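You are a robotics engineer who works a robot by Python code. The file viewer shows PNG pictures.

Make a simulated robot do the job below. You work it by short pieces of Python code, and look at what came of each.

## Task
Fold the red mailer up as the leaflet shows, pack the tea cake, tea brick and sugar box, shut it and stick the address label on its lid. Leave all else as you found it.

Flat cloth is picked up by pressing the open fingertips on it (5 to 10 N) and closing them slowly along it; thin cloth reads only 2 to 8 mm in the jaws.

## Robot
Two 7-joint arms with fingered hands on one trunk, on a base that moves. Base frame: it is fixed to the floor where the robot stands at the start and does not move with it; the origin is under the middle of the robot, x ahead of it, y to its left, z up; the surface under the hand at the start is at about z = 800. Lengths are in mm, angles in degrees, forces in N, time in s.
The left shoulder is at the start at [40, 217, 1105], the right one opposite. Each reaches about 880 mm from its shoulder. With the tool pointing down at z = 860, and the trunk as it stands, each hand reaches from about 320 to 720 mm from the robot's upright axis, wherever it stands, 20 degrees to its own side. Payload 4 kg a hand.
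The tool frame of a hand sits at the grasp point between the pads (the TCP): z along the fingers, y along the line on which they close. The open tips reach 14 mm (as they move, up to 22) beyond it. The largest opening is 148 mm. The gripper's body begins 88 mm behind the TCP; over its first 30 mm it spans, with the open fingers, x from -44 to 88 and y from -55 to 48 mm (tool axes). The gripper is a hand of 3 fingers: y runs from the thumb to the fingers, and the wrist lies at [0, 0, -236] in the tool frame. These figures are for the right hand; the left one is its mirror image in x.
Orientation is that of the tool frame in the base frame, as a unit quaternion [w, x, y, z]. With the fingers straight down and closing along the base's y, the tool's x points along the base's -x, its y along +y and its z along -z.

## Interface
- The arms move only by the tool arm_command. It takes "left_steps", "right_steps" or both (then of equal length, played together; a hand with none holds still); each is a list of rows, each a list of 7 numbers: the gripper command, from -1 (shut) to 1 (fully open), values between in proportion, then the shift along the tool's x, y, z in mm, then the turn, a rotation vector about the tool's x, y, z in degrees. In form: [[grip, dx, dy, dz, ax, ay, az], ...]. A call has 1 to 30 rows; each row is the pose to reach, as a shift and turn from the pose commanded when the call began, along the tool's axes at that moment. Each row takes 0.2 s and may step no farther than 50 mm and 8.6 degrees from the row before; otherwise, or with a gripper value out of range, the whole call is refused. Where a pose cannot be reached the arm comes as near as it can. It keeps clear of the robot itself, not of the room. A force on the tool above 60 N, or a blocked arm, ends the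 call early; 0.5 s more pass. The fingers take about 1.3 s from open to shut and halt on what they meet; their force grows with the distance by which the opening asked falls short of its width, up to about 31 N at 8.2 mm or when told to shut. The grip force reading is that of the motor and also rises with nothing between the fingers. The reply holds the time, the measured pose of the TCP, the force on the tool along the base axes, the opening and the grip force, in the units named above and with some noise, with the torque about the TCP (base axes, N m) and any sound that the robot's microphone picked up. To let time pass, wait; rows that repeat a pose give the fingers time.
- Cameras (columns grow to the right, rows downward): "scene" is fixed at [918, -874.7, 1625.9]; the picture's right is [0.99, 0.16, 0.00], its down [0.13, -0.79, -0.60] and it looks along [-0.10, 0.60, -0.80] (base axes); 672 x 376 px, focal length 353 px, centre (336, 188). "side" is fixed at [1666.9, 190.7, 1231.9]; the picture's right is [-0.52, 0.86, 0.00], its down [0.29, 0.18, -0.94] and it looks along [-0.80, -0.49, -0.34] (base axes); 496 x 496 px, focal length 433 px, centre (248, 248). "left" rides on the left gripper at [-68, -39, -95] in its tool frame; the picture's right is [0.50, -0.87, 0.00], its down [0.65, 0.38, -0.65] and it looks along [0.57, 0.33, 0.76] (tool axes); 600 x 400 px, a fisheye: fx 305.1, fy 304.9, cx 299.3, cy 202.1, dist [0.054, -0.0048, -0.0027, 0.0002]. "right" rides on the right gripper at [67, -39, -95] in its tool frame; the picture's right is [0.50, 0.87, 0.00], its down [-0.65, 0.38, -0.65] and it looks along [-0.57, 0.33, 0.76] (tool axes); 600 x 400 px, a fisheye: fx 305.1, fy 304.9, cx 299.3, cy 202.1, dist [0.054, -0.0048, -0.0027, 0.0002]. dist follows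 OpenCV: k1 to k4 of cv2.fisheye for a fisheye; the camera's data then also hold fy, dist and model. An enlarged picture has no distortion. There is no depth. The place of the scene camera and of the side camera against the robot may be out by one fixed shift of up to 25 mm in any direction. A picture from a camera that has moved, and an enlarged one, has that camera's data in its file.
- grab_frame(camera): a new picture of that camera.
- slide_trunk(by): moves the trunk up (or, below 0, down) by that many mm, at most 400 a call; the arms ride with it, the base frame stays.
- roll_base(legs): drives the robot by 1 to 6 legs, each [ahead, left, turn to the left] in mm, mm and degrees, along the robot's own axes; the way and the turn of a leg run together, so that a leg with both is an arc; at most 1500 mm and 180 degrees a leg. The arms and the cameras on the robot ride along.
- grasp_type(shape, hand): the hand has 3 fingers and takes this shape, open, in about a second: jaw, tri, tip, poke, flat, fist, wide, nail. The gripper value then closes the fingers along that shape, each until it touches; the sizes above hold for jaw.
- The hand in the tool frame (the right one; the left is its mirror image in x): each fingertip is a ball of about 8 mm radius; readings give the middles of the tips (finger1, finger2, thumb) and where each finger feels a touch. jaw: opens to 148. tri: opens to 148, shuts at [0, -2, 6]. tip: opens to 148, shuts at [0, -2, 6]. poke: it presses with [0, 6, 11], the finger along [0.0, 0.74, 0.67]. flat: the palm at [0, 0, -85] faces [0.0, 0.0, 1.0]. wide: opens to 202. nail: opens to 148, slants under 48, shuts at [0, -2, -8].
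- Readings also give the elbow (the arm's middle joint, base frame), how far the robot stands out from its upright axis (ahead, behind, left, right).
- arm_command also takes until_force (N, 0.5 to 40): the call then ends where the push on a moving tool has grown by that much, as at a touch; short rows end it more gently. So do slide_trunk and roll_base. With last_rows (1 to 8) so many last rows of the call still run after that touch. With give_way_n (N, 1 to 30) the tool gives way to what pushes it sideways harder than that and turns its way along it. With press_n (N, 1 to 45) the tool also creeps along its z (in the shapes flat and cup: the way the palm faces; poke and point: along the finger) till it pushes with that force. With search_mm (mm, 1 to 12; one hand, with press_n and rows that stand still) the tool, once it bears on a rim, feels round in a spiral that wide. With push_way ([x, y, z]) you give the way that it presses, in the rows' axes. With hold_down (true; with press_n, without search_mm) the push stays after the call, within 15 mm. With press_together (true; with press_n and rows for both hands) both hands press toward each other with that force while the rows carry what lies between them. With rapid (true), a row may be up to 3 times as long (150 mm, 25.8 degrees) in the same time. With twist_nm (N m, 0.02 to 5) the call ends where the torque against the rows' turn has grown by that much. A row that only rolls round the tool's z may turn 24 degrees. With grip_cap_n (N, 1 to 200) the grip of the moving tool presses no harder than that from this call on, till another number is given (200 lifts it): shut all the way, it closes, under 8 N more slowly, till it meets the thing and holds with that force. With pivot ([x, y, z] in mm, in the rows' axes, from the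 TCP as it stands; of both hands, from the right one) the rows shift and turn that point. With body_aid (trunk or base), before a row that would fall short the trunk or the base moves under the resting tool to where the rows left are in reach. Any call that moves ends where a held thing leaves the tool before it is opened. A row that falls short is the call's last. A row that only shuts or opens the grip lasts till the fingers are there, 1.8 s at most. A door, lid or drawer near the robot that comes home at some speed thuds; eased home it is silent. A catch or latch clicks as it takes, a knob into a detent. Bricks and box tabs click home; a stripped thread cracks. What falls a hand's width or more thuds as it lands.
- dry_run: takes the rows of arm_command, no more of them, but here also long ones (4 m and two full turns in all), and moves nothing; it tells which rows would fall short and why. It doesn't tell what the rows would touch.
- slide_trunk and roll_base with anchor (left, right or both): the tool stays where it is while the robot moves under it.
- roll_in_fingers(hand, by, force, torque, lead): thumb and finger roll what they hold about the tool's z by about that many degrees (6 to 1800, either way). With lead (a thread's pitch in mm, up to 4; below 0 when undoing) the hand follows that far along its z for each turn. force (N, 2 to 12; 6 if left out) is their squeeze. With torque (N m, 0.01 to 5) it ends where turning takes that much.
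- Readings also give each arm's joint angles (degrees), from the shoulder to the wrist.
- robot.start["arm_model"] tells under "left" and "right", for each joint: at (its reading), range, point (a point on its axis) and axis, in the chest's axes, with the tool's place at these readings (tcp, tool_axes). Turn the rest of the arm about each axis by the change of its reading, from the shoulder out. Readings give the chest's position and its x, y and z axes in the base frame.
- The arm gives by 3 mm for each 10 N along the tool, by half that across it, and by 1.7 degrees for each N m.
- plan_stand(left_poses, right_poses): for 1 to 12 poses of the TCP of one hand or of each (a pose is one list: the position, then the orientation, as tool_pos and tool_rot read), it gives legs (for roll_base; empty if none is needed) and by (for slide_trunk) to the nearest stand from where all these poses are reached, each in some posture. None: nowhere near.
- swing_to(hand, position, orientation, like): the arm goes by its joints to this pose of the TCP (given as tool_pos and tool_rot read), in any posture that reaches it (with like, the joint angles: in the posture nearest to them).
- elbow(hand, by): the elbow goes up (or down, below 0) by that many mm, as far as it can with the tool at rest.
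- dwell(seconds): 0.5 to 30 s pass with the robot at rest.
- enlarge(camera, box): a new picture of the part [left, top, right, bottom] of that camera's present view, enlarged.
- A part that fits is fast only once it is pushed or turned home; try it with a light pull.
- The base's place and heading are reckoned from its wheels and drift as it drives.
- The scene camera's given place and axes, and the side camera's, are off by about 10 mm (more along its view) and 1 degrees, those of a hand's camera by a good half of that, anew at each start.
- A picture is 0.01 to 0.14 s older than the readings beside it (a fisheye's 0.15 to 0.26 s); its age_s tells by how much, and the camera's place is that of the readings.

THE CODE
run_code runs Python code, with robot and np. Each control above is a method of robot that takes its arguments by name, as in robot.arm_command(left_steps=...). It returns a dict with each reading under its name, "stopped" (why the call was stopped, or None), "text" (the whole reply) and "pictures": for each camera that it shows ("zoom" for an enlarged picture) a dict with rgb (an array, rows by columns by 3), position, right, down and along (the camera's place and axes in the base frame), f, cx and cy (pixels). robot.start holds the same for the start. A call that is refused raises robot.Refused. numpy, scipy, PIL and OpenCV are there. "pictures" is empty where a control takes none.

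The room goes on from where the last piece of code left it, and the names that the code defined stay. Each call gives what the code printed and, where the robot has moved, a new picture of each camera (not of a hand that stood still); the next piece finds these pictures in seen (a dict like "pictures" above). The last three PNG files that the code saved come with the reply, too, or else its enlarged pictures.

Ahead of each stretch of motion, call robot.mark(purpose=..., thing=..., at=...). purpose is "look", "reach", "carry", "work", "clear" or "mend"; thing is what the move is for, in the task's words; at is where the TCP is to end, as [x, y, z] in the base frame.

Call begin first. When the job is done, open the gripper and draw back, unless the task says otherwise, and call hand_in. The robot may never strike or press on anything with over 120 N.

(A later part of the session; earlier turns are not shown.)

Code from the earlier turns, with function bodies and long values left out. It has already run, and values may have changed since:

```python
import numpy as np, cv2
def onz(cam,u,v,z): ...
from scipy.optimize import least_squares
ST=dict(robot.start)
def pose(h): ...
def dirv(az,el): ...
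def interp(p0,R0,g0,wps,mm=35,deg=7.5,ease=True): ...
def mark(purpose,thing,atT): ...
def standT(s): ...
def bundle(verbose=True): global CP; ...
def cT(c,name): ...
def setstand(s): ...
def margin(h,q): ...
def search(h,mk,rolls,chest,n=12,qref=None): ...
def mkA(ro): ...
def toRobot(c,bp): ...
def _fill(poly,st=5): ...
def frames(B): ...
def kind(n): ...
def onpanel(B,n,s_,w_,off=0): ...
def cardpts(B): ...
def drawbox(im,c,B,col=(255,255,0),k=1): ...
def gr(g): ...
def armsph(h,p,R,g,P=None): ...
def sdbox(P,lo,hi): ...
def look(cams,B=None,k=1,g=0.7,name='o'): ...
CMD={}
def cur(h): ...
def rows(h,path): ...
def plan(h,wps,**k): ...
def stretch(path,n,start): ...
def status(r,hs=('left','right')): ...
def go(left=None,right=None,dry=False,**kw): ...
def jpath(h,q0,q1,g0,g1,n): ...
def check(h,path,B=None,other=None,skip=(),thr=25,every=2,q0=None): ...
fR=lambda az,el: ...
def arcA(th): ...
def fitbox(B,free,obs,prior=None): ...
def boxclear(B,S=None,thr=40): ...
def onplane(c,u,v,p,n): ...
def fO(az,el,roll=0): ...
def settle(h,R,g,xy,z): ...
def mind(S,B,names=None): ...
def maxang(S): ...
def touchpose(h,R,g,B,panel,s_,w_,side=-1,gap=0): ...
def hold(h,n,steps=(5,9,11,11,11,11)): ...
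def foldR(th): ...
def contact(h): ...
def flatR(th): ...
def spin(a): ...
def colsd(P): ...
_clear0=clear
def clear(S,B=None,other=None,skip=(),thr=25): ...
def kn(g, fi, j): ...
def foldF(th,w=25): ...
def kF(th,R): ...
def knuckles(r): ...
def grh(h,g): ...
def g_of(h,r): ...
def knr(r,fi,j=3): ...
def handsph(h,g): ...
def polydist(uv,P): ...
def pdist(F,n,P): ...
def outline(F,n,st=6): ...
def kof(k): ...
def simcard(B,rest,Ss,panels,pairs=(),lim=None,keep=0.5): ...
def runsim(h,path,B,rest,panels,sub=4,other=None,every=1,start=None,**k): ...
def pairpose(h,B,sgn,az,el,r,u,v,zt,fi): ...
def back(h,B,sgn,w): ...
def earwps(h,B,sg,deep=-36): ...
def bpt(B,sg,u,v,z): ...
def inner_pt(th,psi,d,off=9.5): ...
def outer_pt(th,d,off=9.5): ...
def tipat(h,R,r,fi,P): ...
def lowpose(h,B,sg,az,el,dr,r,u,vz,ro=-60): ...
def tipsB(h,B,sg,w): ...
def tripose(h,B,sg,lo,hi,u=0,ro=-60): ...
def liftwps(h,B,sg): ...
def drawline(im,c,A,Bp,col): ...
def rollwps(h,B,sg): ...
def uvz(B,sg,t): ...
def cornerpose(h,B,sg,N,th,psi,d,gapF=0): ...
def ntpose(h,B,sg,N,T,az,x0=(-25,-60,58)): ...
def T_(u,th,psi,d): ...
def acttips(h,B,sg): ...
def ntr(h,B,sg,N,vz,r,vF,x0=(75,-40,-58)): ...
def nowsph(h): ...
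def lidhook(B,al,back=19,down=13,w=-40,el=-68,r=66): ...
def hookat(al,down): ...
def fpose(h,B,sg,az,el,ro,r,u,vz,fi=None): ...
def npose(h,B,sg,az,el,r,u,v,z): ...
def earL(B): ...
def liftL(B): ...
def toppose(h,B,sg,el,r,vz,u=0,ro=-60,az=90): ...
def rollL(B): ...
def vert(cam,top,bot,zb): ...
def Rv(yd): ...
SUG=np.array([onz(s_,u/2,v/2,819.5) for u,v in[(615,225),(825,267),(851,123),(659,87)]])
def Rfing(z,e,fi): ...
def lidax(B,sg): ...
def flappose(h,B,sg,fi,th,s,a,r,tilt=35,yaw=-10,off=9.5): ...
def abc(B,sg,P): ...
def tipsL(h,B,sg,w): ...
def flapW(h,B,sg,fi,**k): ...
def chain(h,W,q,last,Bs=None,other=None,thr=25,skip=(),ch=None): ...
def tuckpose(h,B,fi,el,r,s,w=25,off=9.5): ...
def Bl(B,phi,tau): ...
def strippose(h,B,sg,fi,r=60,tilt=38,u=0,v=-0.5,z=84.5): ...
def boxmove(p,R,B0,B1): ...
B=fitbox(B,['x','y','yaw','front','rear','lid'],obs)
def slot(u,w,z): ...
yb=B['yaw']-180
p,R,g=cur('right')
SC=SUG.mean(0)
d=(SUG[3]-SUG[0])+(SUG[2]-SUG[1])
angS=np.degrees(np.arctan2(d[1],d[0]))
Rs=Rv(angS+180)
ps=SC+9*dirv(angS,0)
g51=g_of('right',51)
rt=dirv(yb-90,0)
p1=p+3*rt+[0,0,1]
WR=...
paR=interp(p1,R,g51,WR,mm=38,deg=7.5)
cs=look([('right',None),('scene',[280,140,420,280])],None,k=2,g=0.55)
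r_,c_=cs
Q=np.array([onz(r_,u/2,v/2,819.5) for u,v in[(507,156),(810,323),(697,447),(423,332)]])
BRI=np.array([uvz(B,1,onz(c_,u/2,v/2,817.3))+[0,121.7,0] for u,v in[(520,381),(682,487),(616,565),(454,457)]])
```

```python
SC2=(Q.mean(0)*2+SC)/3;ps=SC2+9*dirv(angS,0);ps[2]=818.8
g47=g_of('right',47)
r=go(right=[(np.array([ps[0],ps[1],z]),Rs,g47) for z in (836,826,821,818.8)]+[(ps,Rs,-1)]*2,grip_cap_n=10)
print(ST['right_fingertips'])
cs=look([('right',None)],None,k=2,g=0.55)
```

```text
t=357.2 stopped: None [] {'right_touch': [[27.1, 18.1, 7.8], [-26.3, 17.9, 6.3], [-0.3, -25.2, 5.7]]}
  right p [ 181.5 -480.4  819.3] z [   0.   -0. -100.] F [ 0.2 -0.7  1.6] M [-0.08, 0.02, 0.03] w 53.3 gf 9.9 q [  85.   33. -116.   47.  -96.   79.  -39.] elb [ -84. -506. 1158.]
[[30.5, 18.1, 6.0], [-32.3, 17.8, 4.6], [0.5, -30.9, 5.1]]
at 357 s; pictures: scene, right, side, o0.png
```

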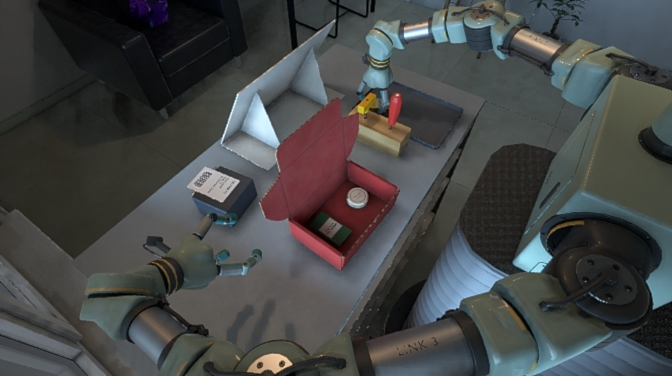

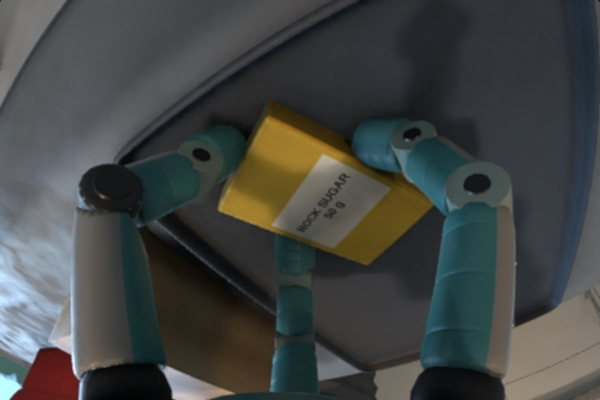

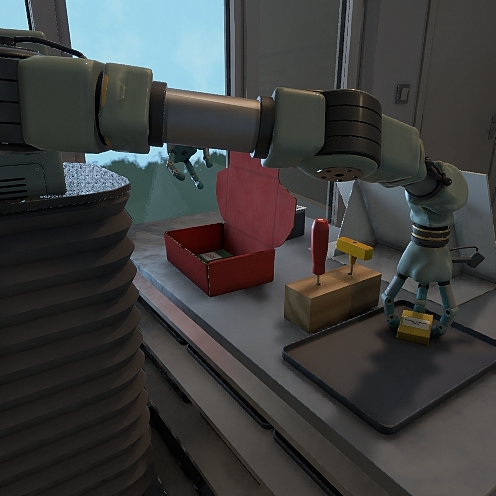

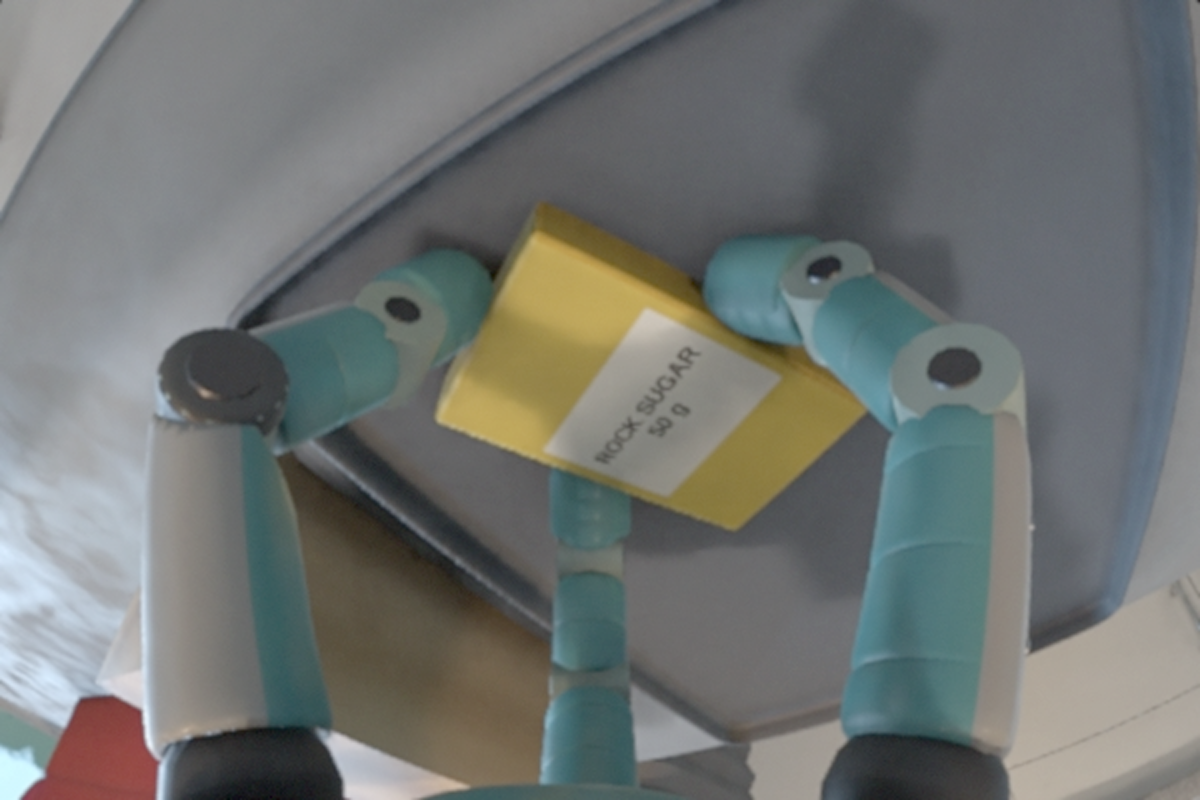

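```python
pc=slot(-6,13.5,818.3);Rc=Rv(180+yb);print(pc)
p,R,g=cur('right')
WR=[(p+[-4,-2,45],R,-1),(np.array([100,-500,900.]),Rv(205),-1),(np.array([-30,-470,922.]),Rv(195),-1),(np.array([-80,-345,935.]),Rv(188),-1),(np.array([-45,-170,938.]),Rv(180),-1),(pc+[-6,-14,108],Rc,-1),(pc+[0,0,65],Rc,-1),(pc+[0,0,28],Rc,-1)]
paR=plan('right',WR,mm=38,deg=7)
o=check('right',[(p_,R_,g_of('right',37)) for p_,R_,_ in paR],B,nowsph('left'),every=2,thr=30)
```

```text
[ 15.1 -57.8 818.3]
0 [ 182. -480.  844.] [  88.   34. -116.   48.  -96.   81.  -41.] elb [ -80. -505. 1173.]  tray/tip1:12
2 [ 141. -494.  889.] [  96.   44. -118.   67. -100.   82.  -30.] elb [-116. -558. 1214.]  
4 [  63. -497.  908.] [ 103.   56. -121.   92. -107.   83.  -14.] elb [-174. -613. 1235.]  
6 [ -13. -479.  919.] [ 108.   64. -122.  112. -114.   86.    3.] elb [-222. -644. 1239.]  
8 [ -56. -436.  928.] [ 109.   65. -121.  124. -117.   88.   20.] elb [-224. -645. 1242.]  
10 [ -79. -357.  935.] [ 105.   55. -116.  133. -119.   88.   42.] elb [-171. -609. 1248.]  
12 [ -74. -284.  937.] [ 102.   42. -111.  131. -118.   89.   57.] elb [-113. -550. 1248.]  
14 [ -57. -210.  938.] [  99.   29. -107.  124. -117.   90.   65.] elb [ -70. -480. 1244.]  
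16 [ -31. -138.  937.] [  98.   18. -104.  112. -115.   91.   68.] elb [ -45. -410. 1239.]  
18 [  8. -75. 928.] [  96.    7. -104.   96. -113.   91.   65.] elb [ -34. -344. 1227.]  
20 [ 15. -58. 861.] [  89.    4. -107.   89. -116.   86.   65.] elb [ -33. -320. 1180.]  lid/th:21 rear/th:29
21 [ 15. -58. 846.] [  87.    3. -108.   88. -117.   85.   65.] elb [ -34. -319. 1170.]  lid/th:20 rear/th:22 base/tipT:29
at 357 s; pictures: none, as the robot has not moved
```

```python
mark('carry','sugar box',pc)
r=go(right=paR)
print(uvz(B,1,pose('right')[0])+[0,121.7,0],ST['right_fingertips'])
cs=look([('right',None),('scene',[280,140,420,280])],None,k=2,g=0.5)
```

```text
t=363.0 stopped: None [] {'right_touch': [[26.6, 19.6, 5.3], [-25.4, 19.1, 4.7], [-0.2, -24.1, 5.5]]}
  right p [ 16.7 -57.4 846.1] z [   0.   -0. -100.] F [-0.1 -0.  -2.1] M [-0.0, 0.01, 0.01] w 53.2 gf 10.5 q [  88.    3. -108.   89. -118.   85.   66.] elb [ -35. -322. 1173.]
[-4.4 13.  44.6] [[30.6, 19.1, 5.4], [-30.7, 18.8, 5.6], [-0.7, -29.2, 5.2]]
at 363 s; pictures: scene, right, side, o0.png, o1.png
```

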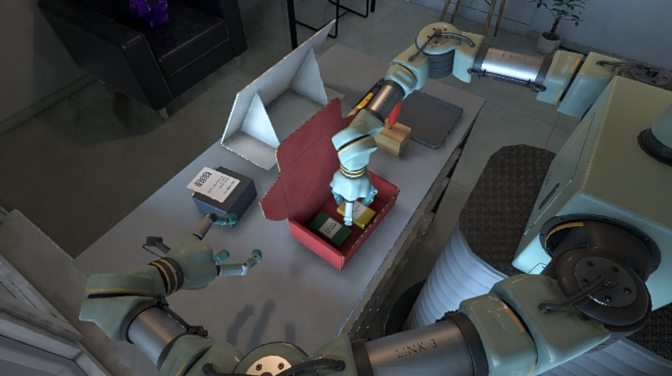

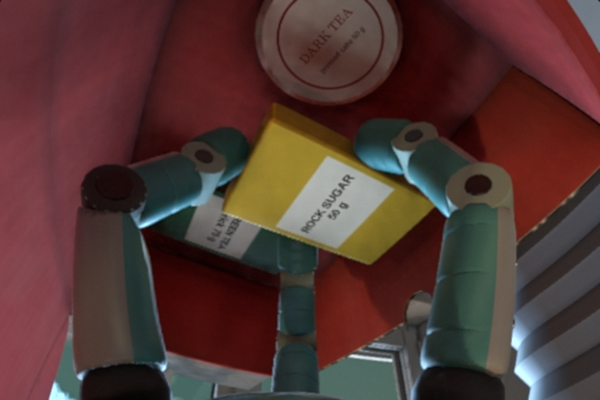

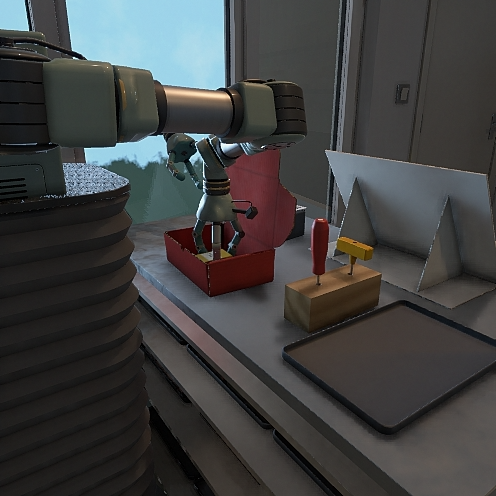

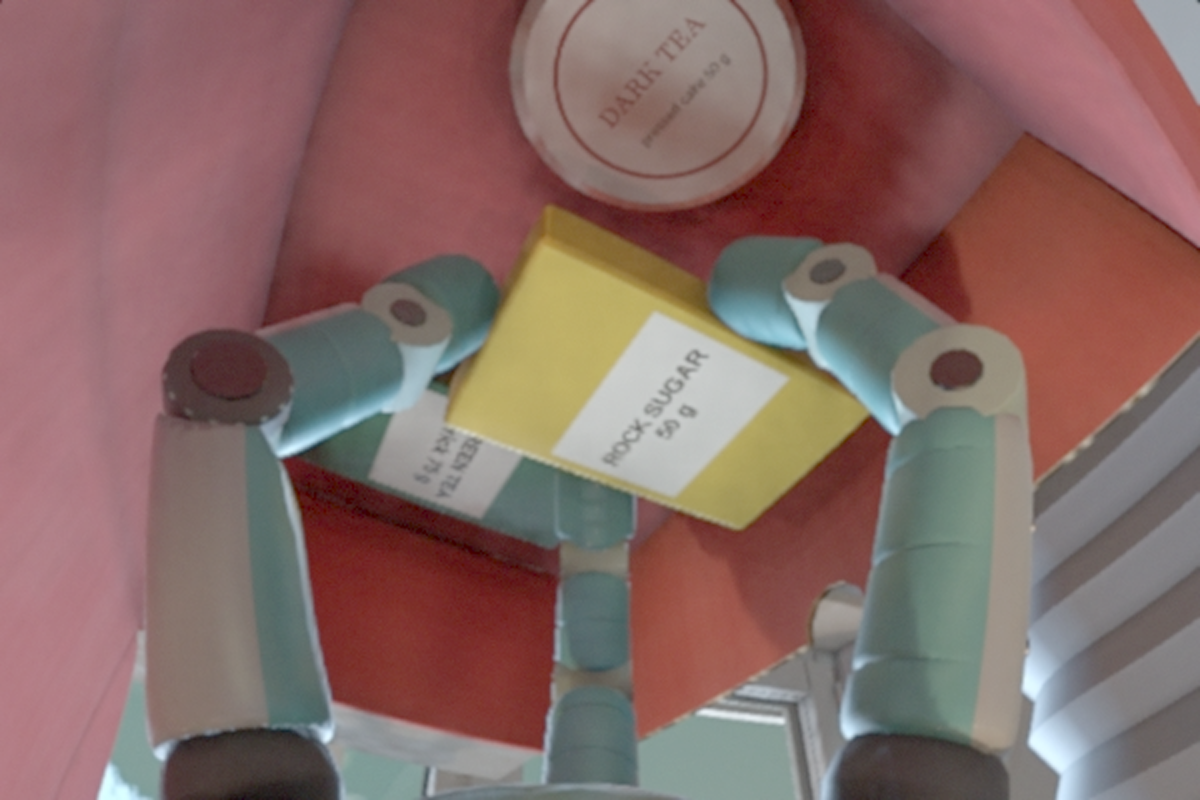

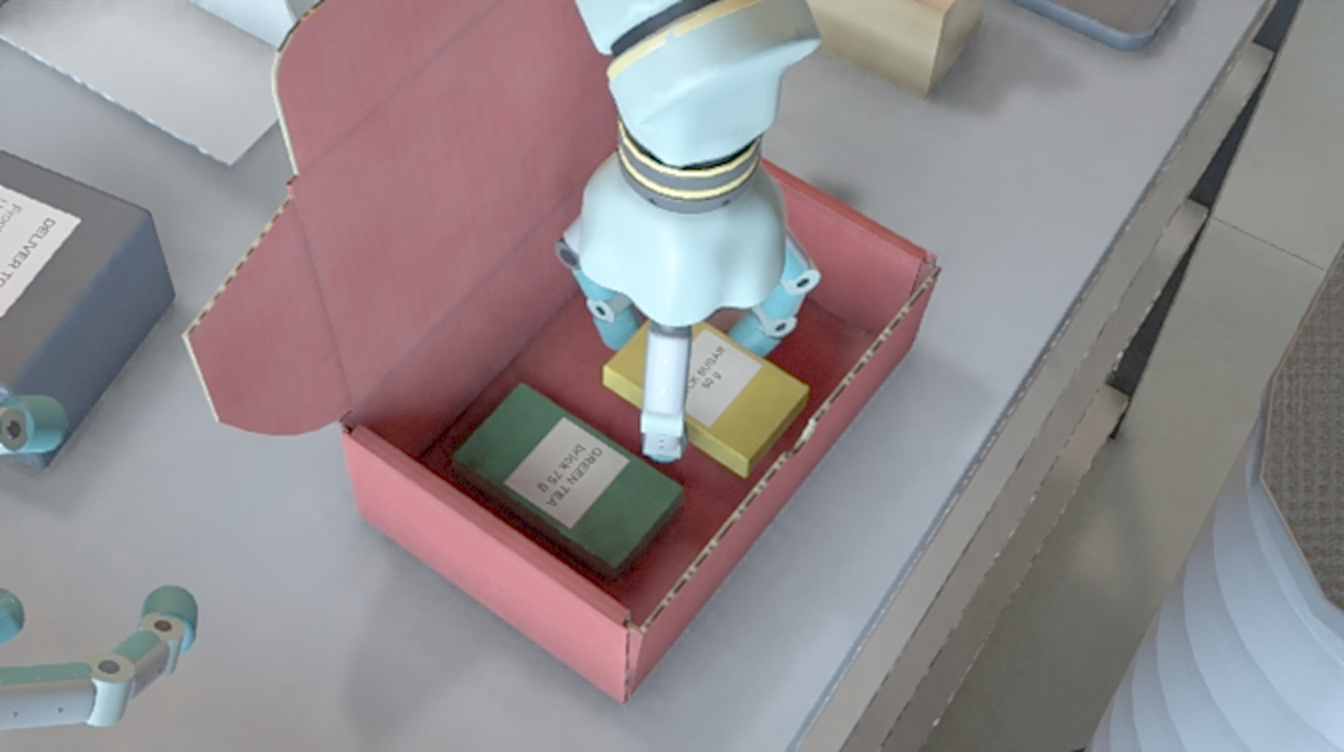

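```python
r_,c_=cs
bw=lambda P:uvz(B,1,P)+[0,121.7,0]
ring=np.array([bw(onz(r_,u/2,v/2,821.5)) for u,v in[(554,70),(580,140),(660,178),(735,145),(767,75),(745,15),(575,10)]]);f=least_squares(lambda x:np.linalg.norm(ring[:,:2]-x[:2],axis=1)-x[2],[10,70,20]);print('cake',f.x,f.fun)
print('brick far edge',[bw(onz(r_,u/2,v/2,817.3)) for u,v in[(368,478),(482,519),(550,545)]])
zt=pose('right')[0][2]+0.3
print('sugar',[bw(onz(r_,u/2,v/2,zt)) for u,v in[(541,238),(868,415),(740,528),(445,422)]])
p,R=pose('right');print([bw(p+R@np.array(t)) for t in ST['right_fingertips']])
print('floor front edge',[bw(onz(r_,u/2,v/2,803)) for u,v in[(1028,132),(910,268),(650,535)]])
```

```text
cake [13.3 68.2 20.6] [-0.1 -0.4  0.3 -0.1  0.2 -0.3  0.3]
brick far edge [array([ 30.2, -78. ,  15.8]), array([-10.3, -77.7,  15.8]), array([-36.7, -79.2,  15.8])]
sugar [array([21.1, 37.5, 44.9]), array([-61.3,  36.4,  44.9]), array([-60.7, -10.5,  44.9]), array([ 20.4, -12.4,  44.9])]
[array([-23.7,  43.5,  39.1]), array([-22.9, -17.8,  38.9]), array([24.8, 12.5, 39.5])]
floor front edge [array([-75.1, 111.2,   1.5]), array([-75.1,  61.7,   1.5]), array([-75.3, -72.7,   1.5])]
at 363 s; pictures: none, as the robot has not moved
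```

```python
p,R,g=cur('right');pm=pose('right')[0];off=p-pm
W=[slot(-5,10.5,839),slot(-5,10.5,832.5),slot(-5,14,832),slot(-5,16.5,831),slot(-5,16.5,825),slot(-5,16,820),slot(-5,16,816.5)]
r=go(right=[(w+off*[1,1,0],R,-1) for w in W],until_force=4)
print(bw(pose('right')[0]))
cs=look([('right',None),('scene',[280,140,420,280])],None,k=1,g=0.5)
```

```text
t=365.4 stopped: stopped in row 7 (right hand): the force on the tool changed by as much as was asked; the commanded pose now lies on the row's line, as far along as the tool got [] {'right_touch': [[26.3, 18.7, 4.5], [-25.7, 18.6, 4.6], [-0.3, -24.2, 4.8]]}
  right p [ 15.9 -58.9 819.7] z [   0.   -0. -100.] F [ 0.1 -1.2 -0.4] M [0.01, 0.0, -0.01] w 53.0 gf 10.3 q [  85.    3. -109.   88. -119.   83.   67.] elb [ -39. -320. 1153.]
[-5.1 14.5 18.2]
at 365 s; pictures: scene, right, side, o0.png, o1.png
```

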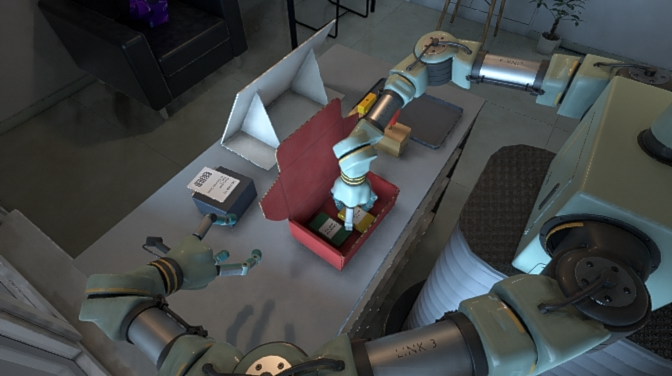

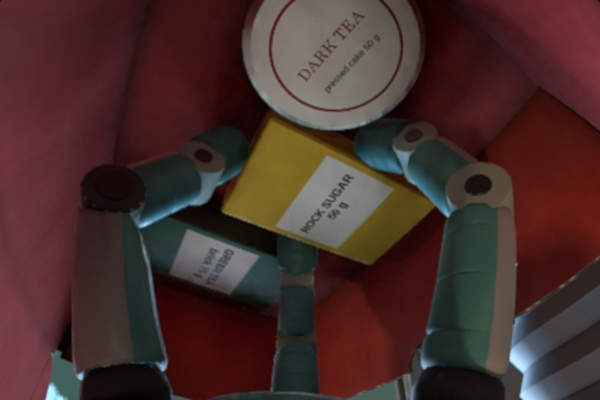

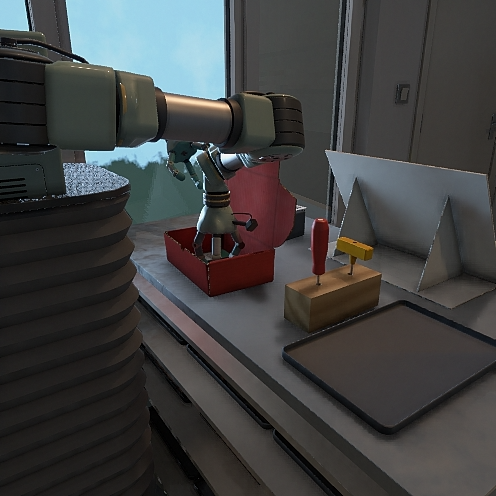

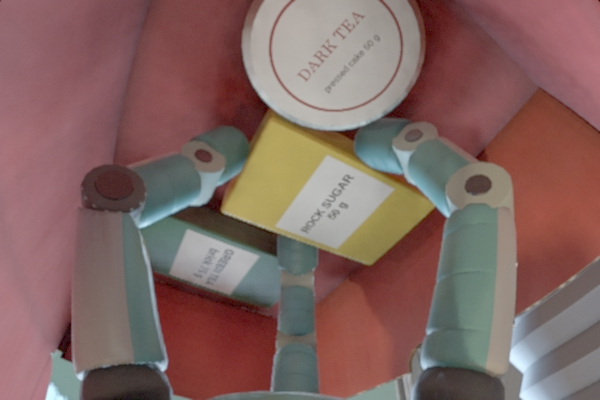

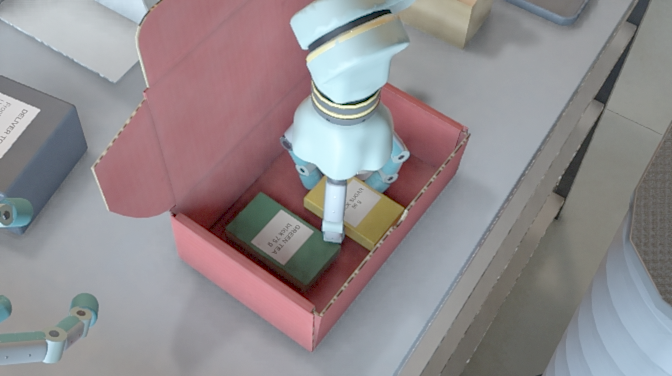

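```python
CMD.clear();p,R,g=cur('right');g40=g_of('right',39.5)
mark('work','red mailer (hold it down)',p+[0,0,-3])
r=go(right=[(p,R,g40)]*2,grip_cap_n=200)
r=hold('right',18,steps=(2,4,5,5))
print(bw(pose('right')[0]),ST['right_fingertips'])
Wf=flapW('left',B,-1,0)
for w in Wf: print(w[0],tipsL('left',B,-1,w))
pa=plan('left',Wf,mm=12,deg=5)
print(len(pa))
bs=runsim('left',pa,B,dict(dustm=0),['dustm'],every=2,lim=dict(dustm=175))
o=check('left',pa,bs,nowsph('right'),every=2,thr=25,skip=('dustm',))
```

```text
t=366.5 stopped: None [] {'right_touch': [None, [-47.8, 24.9, 1.3], None]}
  right p [ 14.9 -61.1 820.7] z [   0.    0. -100.] F [-0.7  0.1  0.1] M [-0.02, 0.01, 0.03] w 61.0 gf 0.1 q [  85.    3. -109.   88. -119.   83.   67.] elb [ -37. -320. 1154.]
t=368.0 stopped: None [] {'right_touch': [[33.3, 19.5, 14.1], [-37.5, 19.5, 10.5], [-0.5, -37.9, 13.5]]}
  right p [ 15.2 -60.3 816.5] z [   0.    0. -100.] F [-1.7 -3.2 19.9] M [-0.2, 0.29, 0.02] w 62.4 gf 0.2 q [  84.    3. -109.   87. -119.   83.   66.] elb [ -40. -317. 1154.]
['left_fingertips: [[-40.0, 22.8, 5.7], [40.8, 22.9, 5.6], [-0.1, -46.3, 5.5]]', 'right_still pressing with: 18', 'right_fingertips: [[34.1, 20.1, 4.9], [-34.4, 21.6, 4.9], [0.0, -34.1, 5.4]]']
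[-5.7 16.  15. ] [[34.1, 20.1, 4.9], [-34.4, 21.6, 4.9], [0.0, -34.1, 5.4]]
[195.7 116.4 949.7] (72 52 -25) (45 84 -95) (111 37 -95)
[180.2 117.6 951. ] (72 52 -10) (45 84 -79) (111 37 -79)
[153.  117.4 953.1] (72 50 18) (45 82 -52) (111 34 -52)
[129.4 103.5 954.9] (72 34 40) (45 66 -29) (111 19 -29)
[118.1  79.6 957.6] (74 10 50) (47 41 -20) (113 -6 -20)
[114.3  57.4 959.6] (76 -13 49) (50 17 -16) (112 -27 -16)
[114.5  40.5 961. ] (78 -29 42) (56 -3 -14) (110 -41 -14)
[116.   28.4 962.1] (80 -40 32) (63 -19 -13) (105 -50 -13)
25
0 [126. 212. 979.] r47 {'dustm': 0}
2 [158. 180. 969.] r47 {'dustm': 0}
4 [178. 155. 961.] r47 {'dustm': 0}
6 [189. 136. 955.] r47 {'dustm': 0}
8 [194. 123. 952.] r47 {'dustm': 0}
10 [196. 117. 950.] r47 {'dustm': 0}
12 [184. 117. 951.] r47 {'dustm': 4} dustm/f1(71,85,-1)
14 [159. 117. 953.] r47 {'dustm': 25} dustm/f1(63,80,-1)
16 [137. 110. 954.] r47 {'dustm': 49} dustm/tip1(52,71,-1)
18 [122.  92. 956.] r47 {'dustm': 75} dustm/tip1(50,72,-1)
20 [116.  69. 959.] r46 {'dustm': 102} dustm/tip1(49,74,-1)
22 [114.  45. 961.] r40 {'dustm': 130} dustm/tip1(49,77,-1)
24 [116.  28. 962.] r30 {'dustm': 152} dustm/tip1(50,80,-1)
0 [126. 212. 979.] [ 85.  50. -98.  49. -61. 101. -99.] elb [-147.  368. 1170.]  
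2 [158. 180. 969.] [  83.   42.  -98.   40.  -61.  102. -100.] elb [-116.  332. 1160.]  
4 [178. 155. 961.] [  82.   36.  -98.   34.  -61.  102. -101.] elb [ -97.  302. 1152.]  
6 [189. 136. 955.] [  82.   33.  -97.   31.  -60.  101. -101.] elb [ -87.  285. 1147.]  
8 [194. 123. 952.] [  81.   32.  -97.   31.  -60.   99. -100.] elb [ -84.  278. 1145.]  
10 [196. 117. 950.] [ 81.  32. -96.  33. -59.  97. -98.] elb [ -84.  279. 1144.]  
12 [184. 117. 951.] [ 81.  37. -95.  42. -58.  91. -93.] elb [ -98.  304. 1146.]  
14 [159. 117. 953.] [ 81.  43. -94.  55. -57.  84. -86.] elb [-121.  336. 1150.]  
16 [137. 110. 954.] [ 81.  47. -94.  65. -57.  78. -81.] elb [-139.  357. 1152.]  
18 [122.  92. 956.] [ 81.  49. -94.  73. -57.  73. -75.] elb [-147.  365. 1153.]  lid/tipT:15
20 [116.  69. 959.] [ 81.  49. -94.  77. -57.  68. -70.] elb [-146.  365. 1154.]  lid/tipT:8 tuck/th:15
22 [114.  45. 961.] [ 81.  48. -94.  80. -57.  64. -66.] elb [-140.  358. 1154.]  lid/tip2:5 tuck/th:8
24 [116.  28. 962.] [ 82.  46. -94.  81. -58.  62. -63.] elb [-133.  351. 1155.]  tuck/th:3 lid/th:3
at 368 s; pictures: scene, right, side
```

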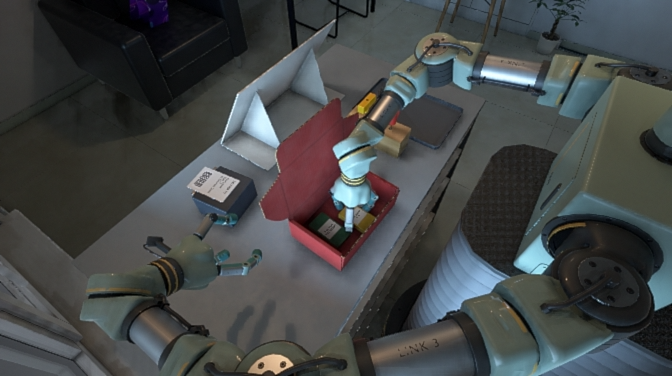

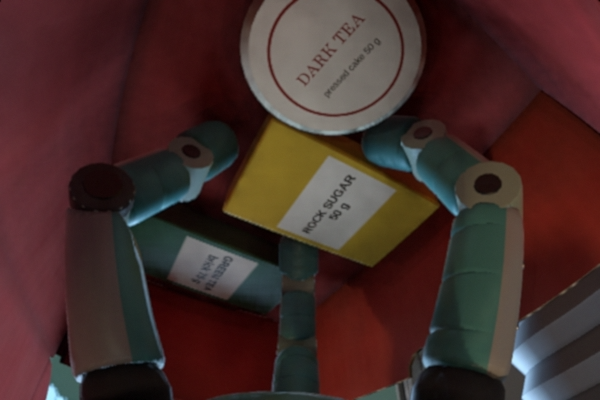

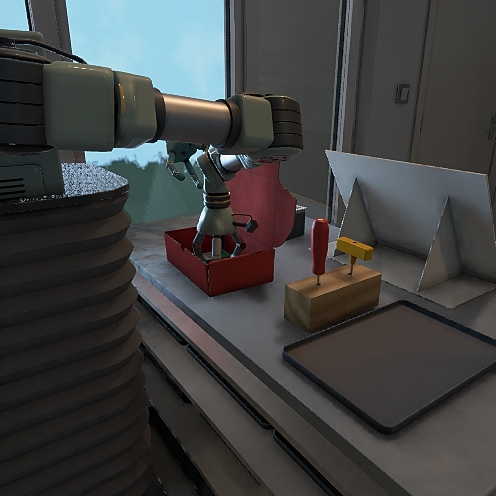

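```python
CMD.pop('left',None)
pa=plan('left',Wf[:1],mm=25,deg=6,ease=False)
pa2=interp(*Wf[0],Wf[1:5],mm=11,deg=5)
mark('reach','left dust flap of the lid',Wf[0][0])
r=go(left=pa)
mark('work','left dust flap of the lid',Wf[4][0])
r=go(left=pa2)
def actL(h,B,sg): p,R=pose(h);return np.array([abc(B,sg,p+R@np.array(t)) for t in ST[h+'_fingertips']]).round(1).tolist()
print(actL('left',B,-1))
cs=look([('scene',[240,90,420,290]),('left',None),('side',[150,120,330,300])],dict(B,dustm=90),k=1,g=0.55)
```

```text
t=369.8 stopped: None [] {'left_touch': [None, [48.0, 26.0, 4.9], None], 'right_touch': [[34.7, 22.3, 14.8], [-36.0, 22.3, 13.7], None]}
  left p [196.5 117.4 949.4] z [  3. -81. -59.] F [1.  3.5 0.3] M [0.04, 0.0, -0.2] w 76.4 gf 0.0 q [ 81.  35. -95.  37. -60.  95. -96.] elb [ -94.  288. 1147.]
t=372.6 stopped: None [] {'left_touch': [None, [43.9, 20.9, 15.5], None], 'right_touch': [[32.9, 16.5, 14.6], [-35.0, 19.4, 13.9], None]}
  left p [118.5  79.8 956.9] z [  4. -81. -59.] F [ 1.2  1.1 -0.3] M [0.03, -0.05, -0.05] w 77.7 gf 0.0 q [ 81.  50. -93.  77. -58.  70. -71.] elb [-147.  364. 1158.]
[[46.8, 41.4, -19.6], [73.7, 9.5, 49.6], [111.8, -4.9, -20.1]]
at 373 s; pictures: scene, left, side, o0.png, o1.png, o2.png
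```

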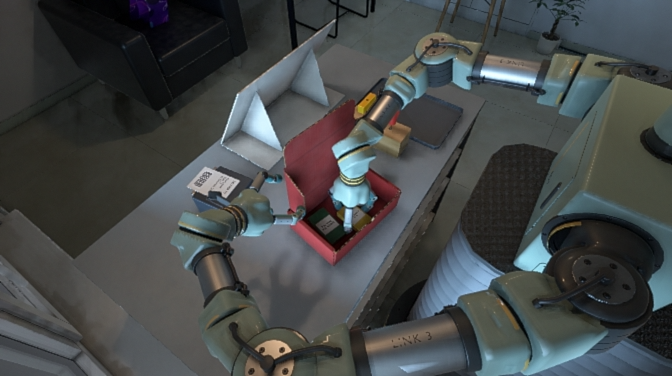

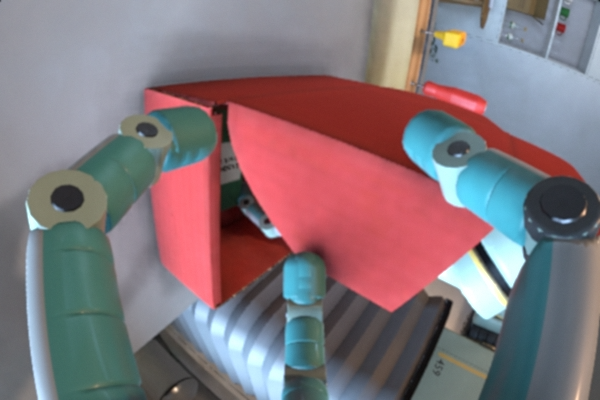

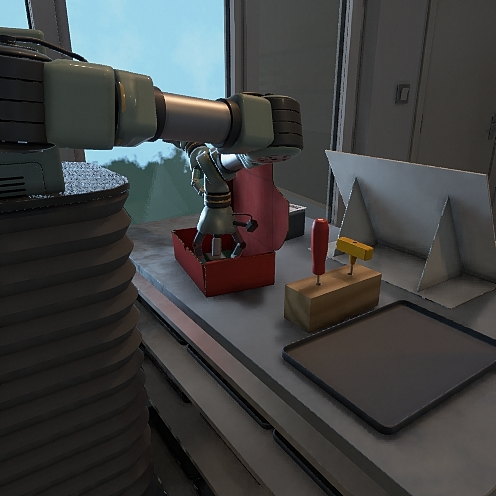

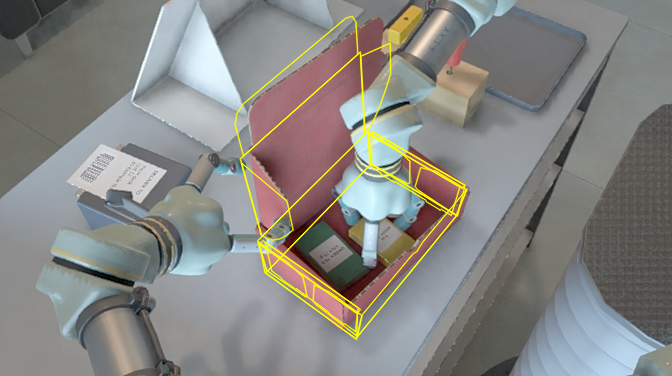

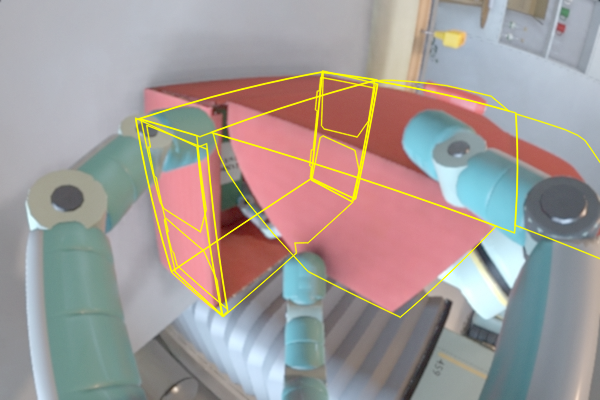

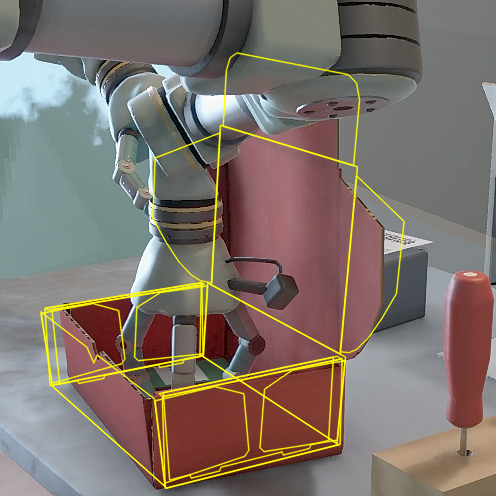

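```python
cs=look([('scene',[260,130,420,280]),('side',[150,190,300,310]),('left',None)],None,k=2,g=0.55)
```

```text
at 373 s; pictures: o0.png, o1.png, o2.png
```

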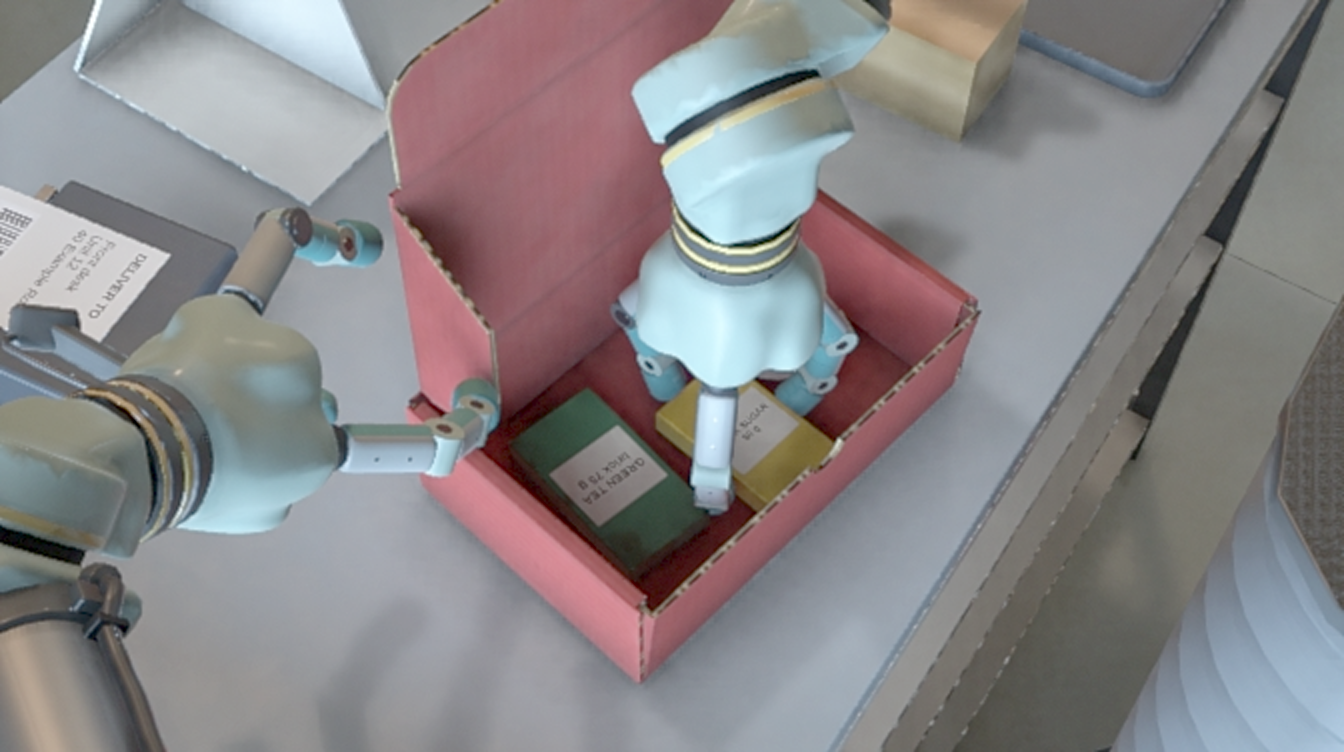

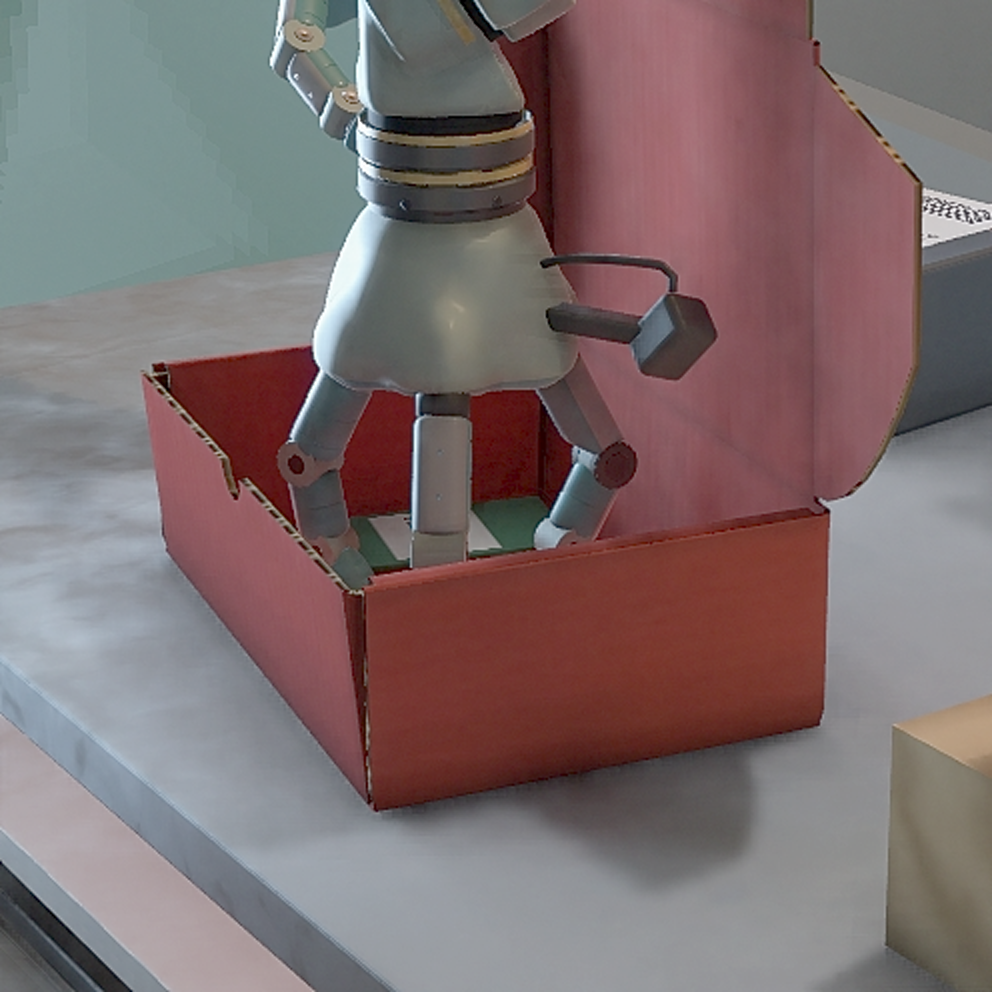

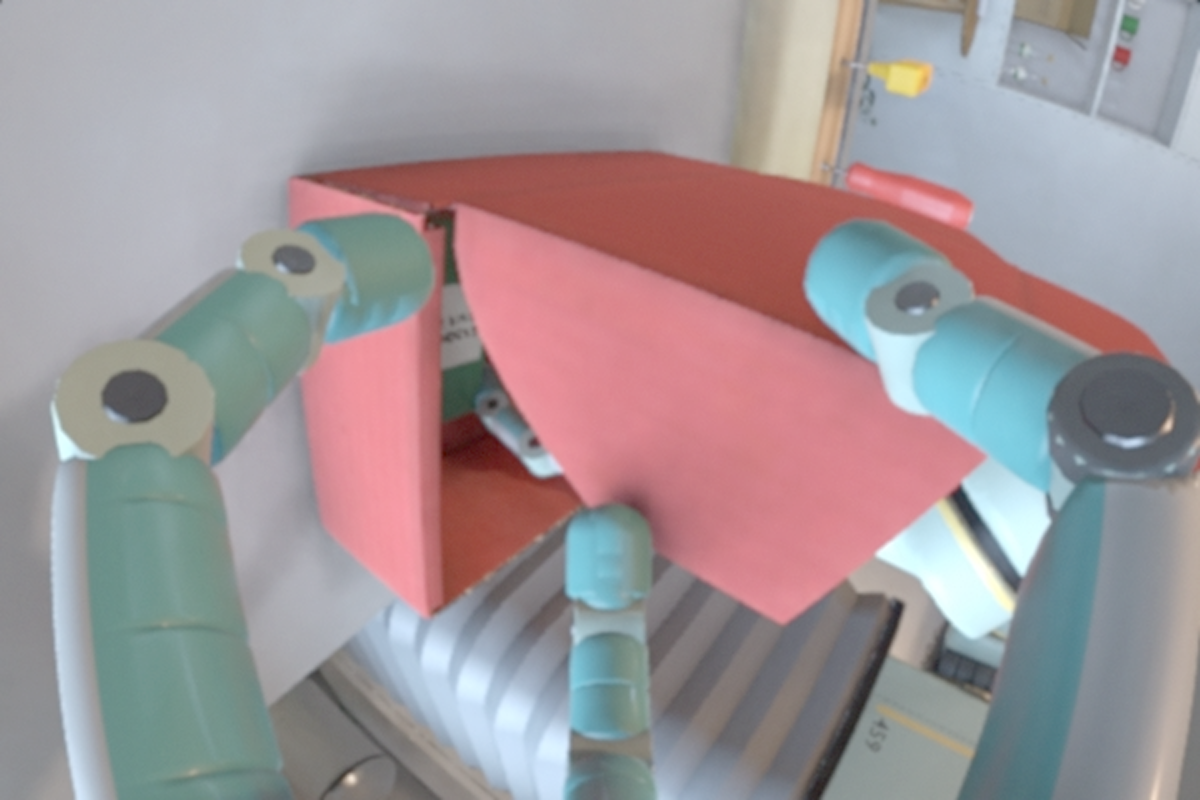

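```python
c_,s_,l_=cs
obs=[(s_,375/2,809/2,'sidep',-1.5,80,-1.5),(s_,821/2,724/2,'sidep',-1.5,-80,-1.5),(s_,367/2,589/2,'sidep',75,80,-1.5),(s_,829/2,513/2,'sidep',75,-80,-1.5),(s_,142/2,373/2,'front',73.5,-119,-1),(s_,346/2,594/2,'front',73.5,119,-1),(s_,236/2,497/2,'front',63,0,0),(s_,920/2,183/2,'dustp',65,123),(s_,916/2,365/2,'dustp',65,68),(s_,816/2,42/2,'lid',152,111.3),
(c_,640/2,684/2,'sidem',-1.5,80,-1.5),(c_,980/2,312/2,'front',73.5,119),(c_,390/2,195/2,'lid',152,-111.3),(c_,491/2,331/2,'dustm',65,123),(c_,837/2,452/2,'front',63,0),
(l_,782/2,624/2,'dustm',65,123),(l_,982/2,458/2,'dustm',0,145,-1.5),(l_,290/2,178/2,'sidem',-1.5,-80,-1.5),(l_,322/2,527/2,'sidem',-1.5,80,-1.5),(l_,428/2,616/2,'sidem',75,80,-1.5),(l_,456/2,206/2,'dustm',0,2,-1.5)]
B=fitbox(dict(B,dustm=85),['x','y','yaw','front','rear','lid','dustm'],obs);BOX=B
print(actL('left',B,-1))
Bw=dict(B,lid=0,rear=85.5)
Wf=flapW('left',Bw,-1,0)
Wf=[flappose('left',Bw,-1,0,th,s,a,r_,yaw=y) for th,s,a,r_,y in[(100,55,78,47,-12),(118,53,80,44,-10),(136,52,82,38,-8),(152,51,84,30,-8)]]
pa=plan('left',Wf,mm=6,deg=3)
print(len(pa))
bs=runsim('left',pa,B,dict(dustm=35),['dustm'],every=2,lim=dict(dustm=175))
o=check('left',pa,[dict(b,lid=0,rear=85.5) for b in bs],nowsph('right'),every=2,thr=25,skip=('dustm',))
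print(_clear0(nowsph('right'),dict(B,dustm=125),None,(),25),'|',_clear0(nowsph('right'),dict(B,dustm=152),None,(),25))
```

```text
{'x': np.float64(27.1), 'y': np.float64(-50.9), 'yaw': np.float64(170.2), 'front': np.float64(85.1), 'rear': np.float64(87.8), 'lid': np.float64(3.4), 'dustm': np.float64(85.1)} res [1.9 0.8 0.4 0.1 2.2 0.  1.5 0.7 1.4 1.8 2.8 2.  4.1 3.4 9.9 2.4 6.2 1.  4.3 3.  1.9]
[[44.8, 56.3, -6.4], [78.4, 18.1, 56.3], [109.3, 10.8, -17.9]]
13
0 [120.  76. 959.] r47 {'dustm': 83} dustm/tip1(55,79,-1)
2 [125.  66. 962.] r47 {'dustm': 92} dustm/tip1(47,81,-1)
4 [127.  55. 963.] r47 {'dustm': 104} dustm/tip1(43,83,-1)
6 [126.  43. 964.] r45 {'dustm': 119} dustm/tip1(41,84,-1)
8 [126.  31. 964.] r41 {'dustm': 135} dustm/tip1(41,84,-1)
10 [126.  19. 965.] r36 {'dustm': 151} dustm/tip1(43,85,-1)
12 [127.  11. 966.] r30 {'dustm': 165} dustm/tip1(44,86,-1)
0 [120.  76. 959.] [ 81.  49. -93.  75. -58.  70. -72.] elb [-143.  363. 1154.]  lid/tipT:-1
2 [125.  66. 962.] [ 81.  47. -93.  73. -58.  72. -74.] elb [-133.  353. 1154.]  lid/th:2 tuck/th:17
4 [127.  55. 963.] [ 81.  45. -93.  72. -58.  74. -75.] elb [-125.  344. 1155.]  lid/th:4 tuck/th:10
6 [126.  43. 964.] [ 82.  43. -94.  71. -58.  74. -75.] elb [-120.  337. 1155.]  lid/tipT:5 tuck/th:7
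8 [126.  31. 964.] [ 82.  42. -94.  71. -58.  74. -75.] elb [-114.  330. 1154.]  lid/tipT:5 tuck/th:8
10 [126.  19. 965.] [ 82.  40. -94.  70. -58.  75. -74.] elb [-108.  322. 1154.]  lid/tip2:4 tuck/th:5
12 [127.  11. 966.] [ 82.  40. -94.  71. -58.  74. -73.] elb [-105.  318. 1154.]  lid/tip2:3 tuck/th:4
base/tip1:0 table/tip1:3 rear/th:18 lid/cam:20 | base/tip1:0 table/tip1:3 rear/th:18 lid/cam:20
at 373 s; pictures: none, as the robot has not moved
```

```python
mark('work','left dust flap of the lid',Wf[-1][0])
r=go(left=stretch(pa,15,cur('left')))
print(actL('left',Bw,-1))
cs=look([('scene',[260,110,420,260]),('left',None)],dict(Bw,dustm=152),k=2,g=0.55)
```

```text
t=377.3 stopped: stopped in row 15 (left hand): the held thing left the tool; the commanded pose is now the measured one [] {'left_touch': [None, [23.4, 11.8, 10.5], None], 'right_touch': [[33.5, 18.8, 13.1], [-37.7, 19.1, 14.3], None]}
  left p [127.9  11.6 965.6] z [ -6. -81. -58.] F [-0.   0.7  0.5] M [0.03, 0.0, -0.02] w 44.3 gf 0.0 q [ 82.  40. -93.  72. -59.  73. -72.] elb [-107.  317. 1155.]
[[66.6, -20.6, -13.3], [84.0, -41.0, 34.1], [107.7, -50.5, -13.3]]
at 377 s; pictures: scene, left, side, o0.png, o1.png
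```

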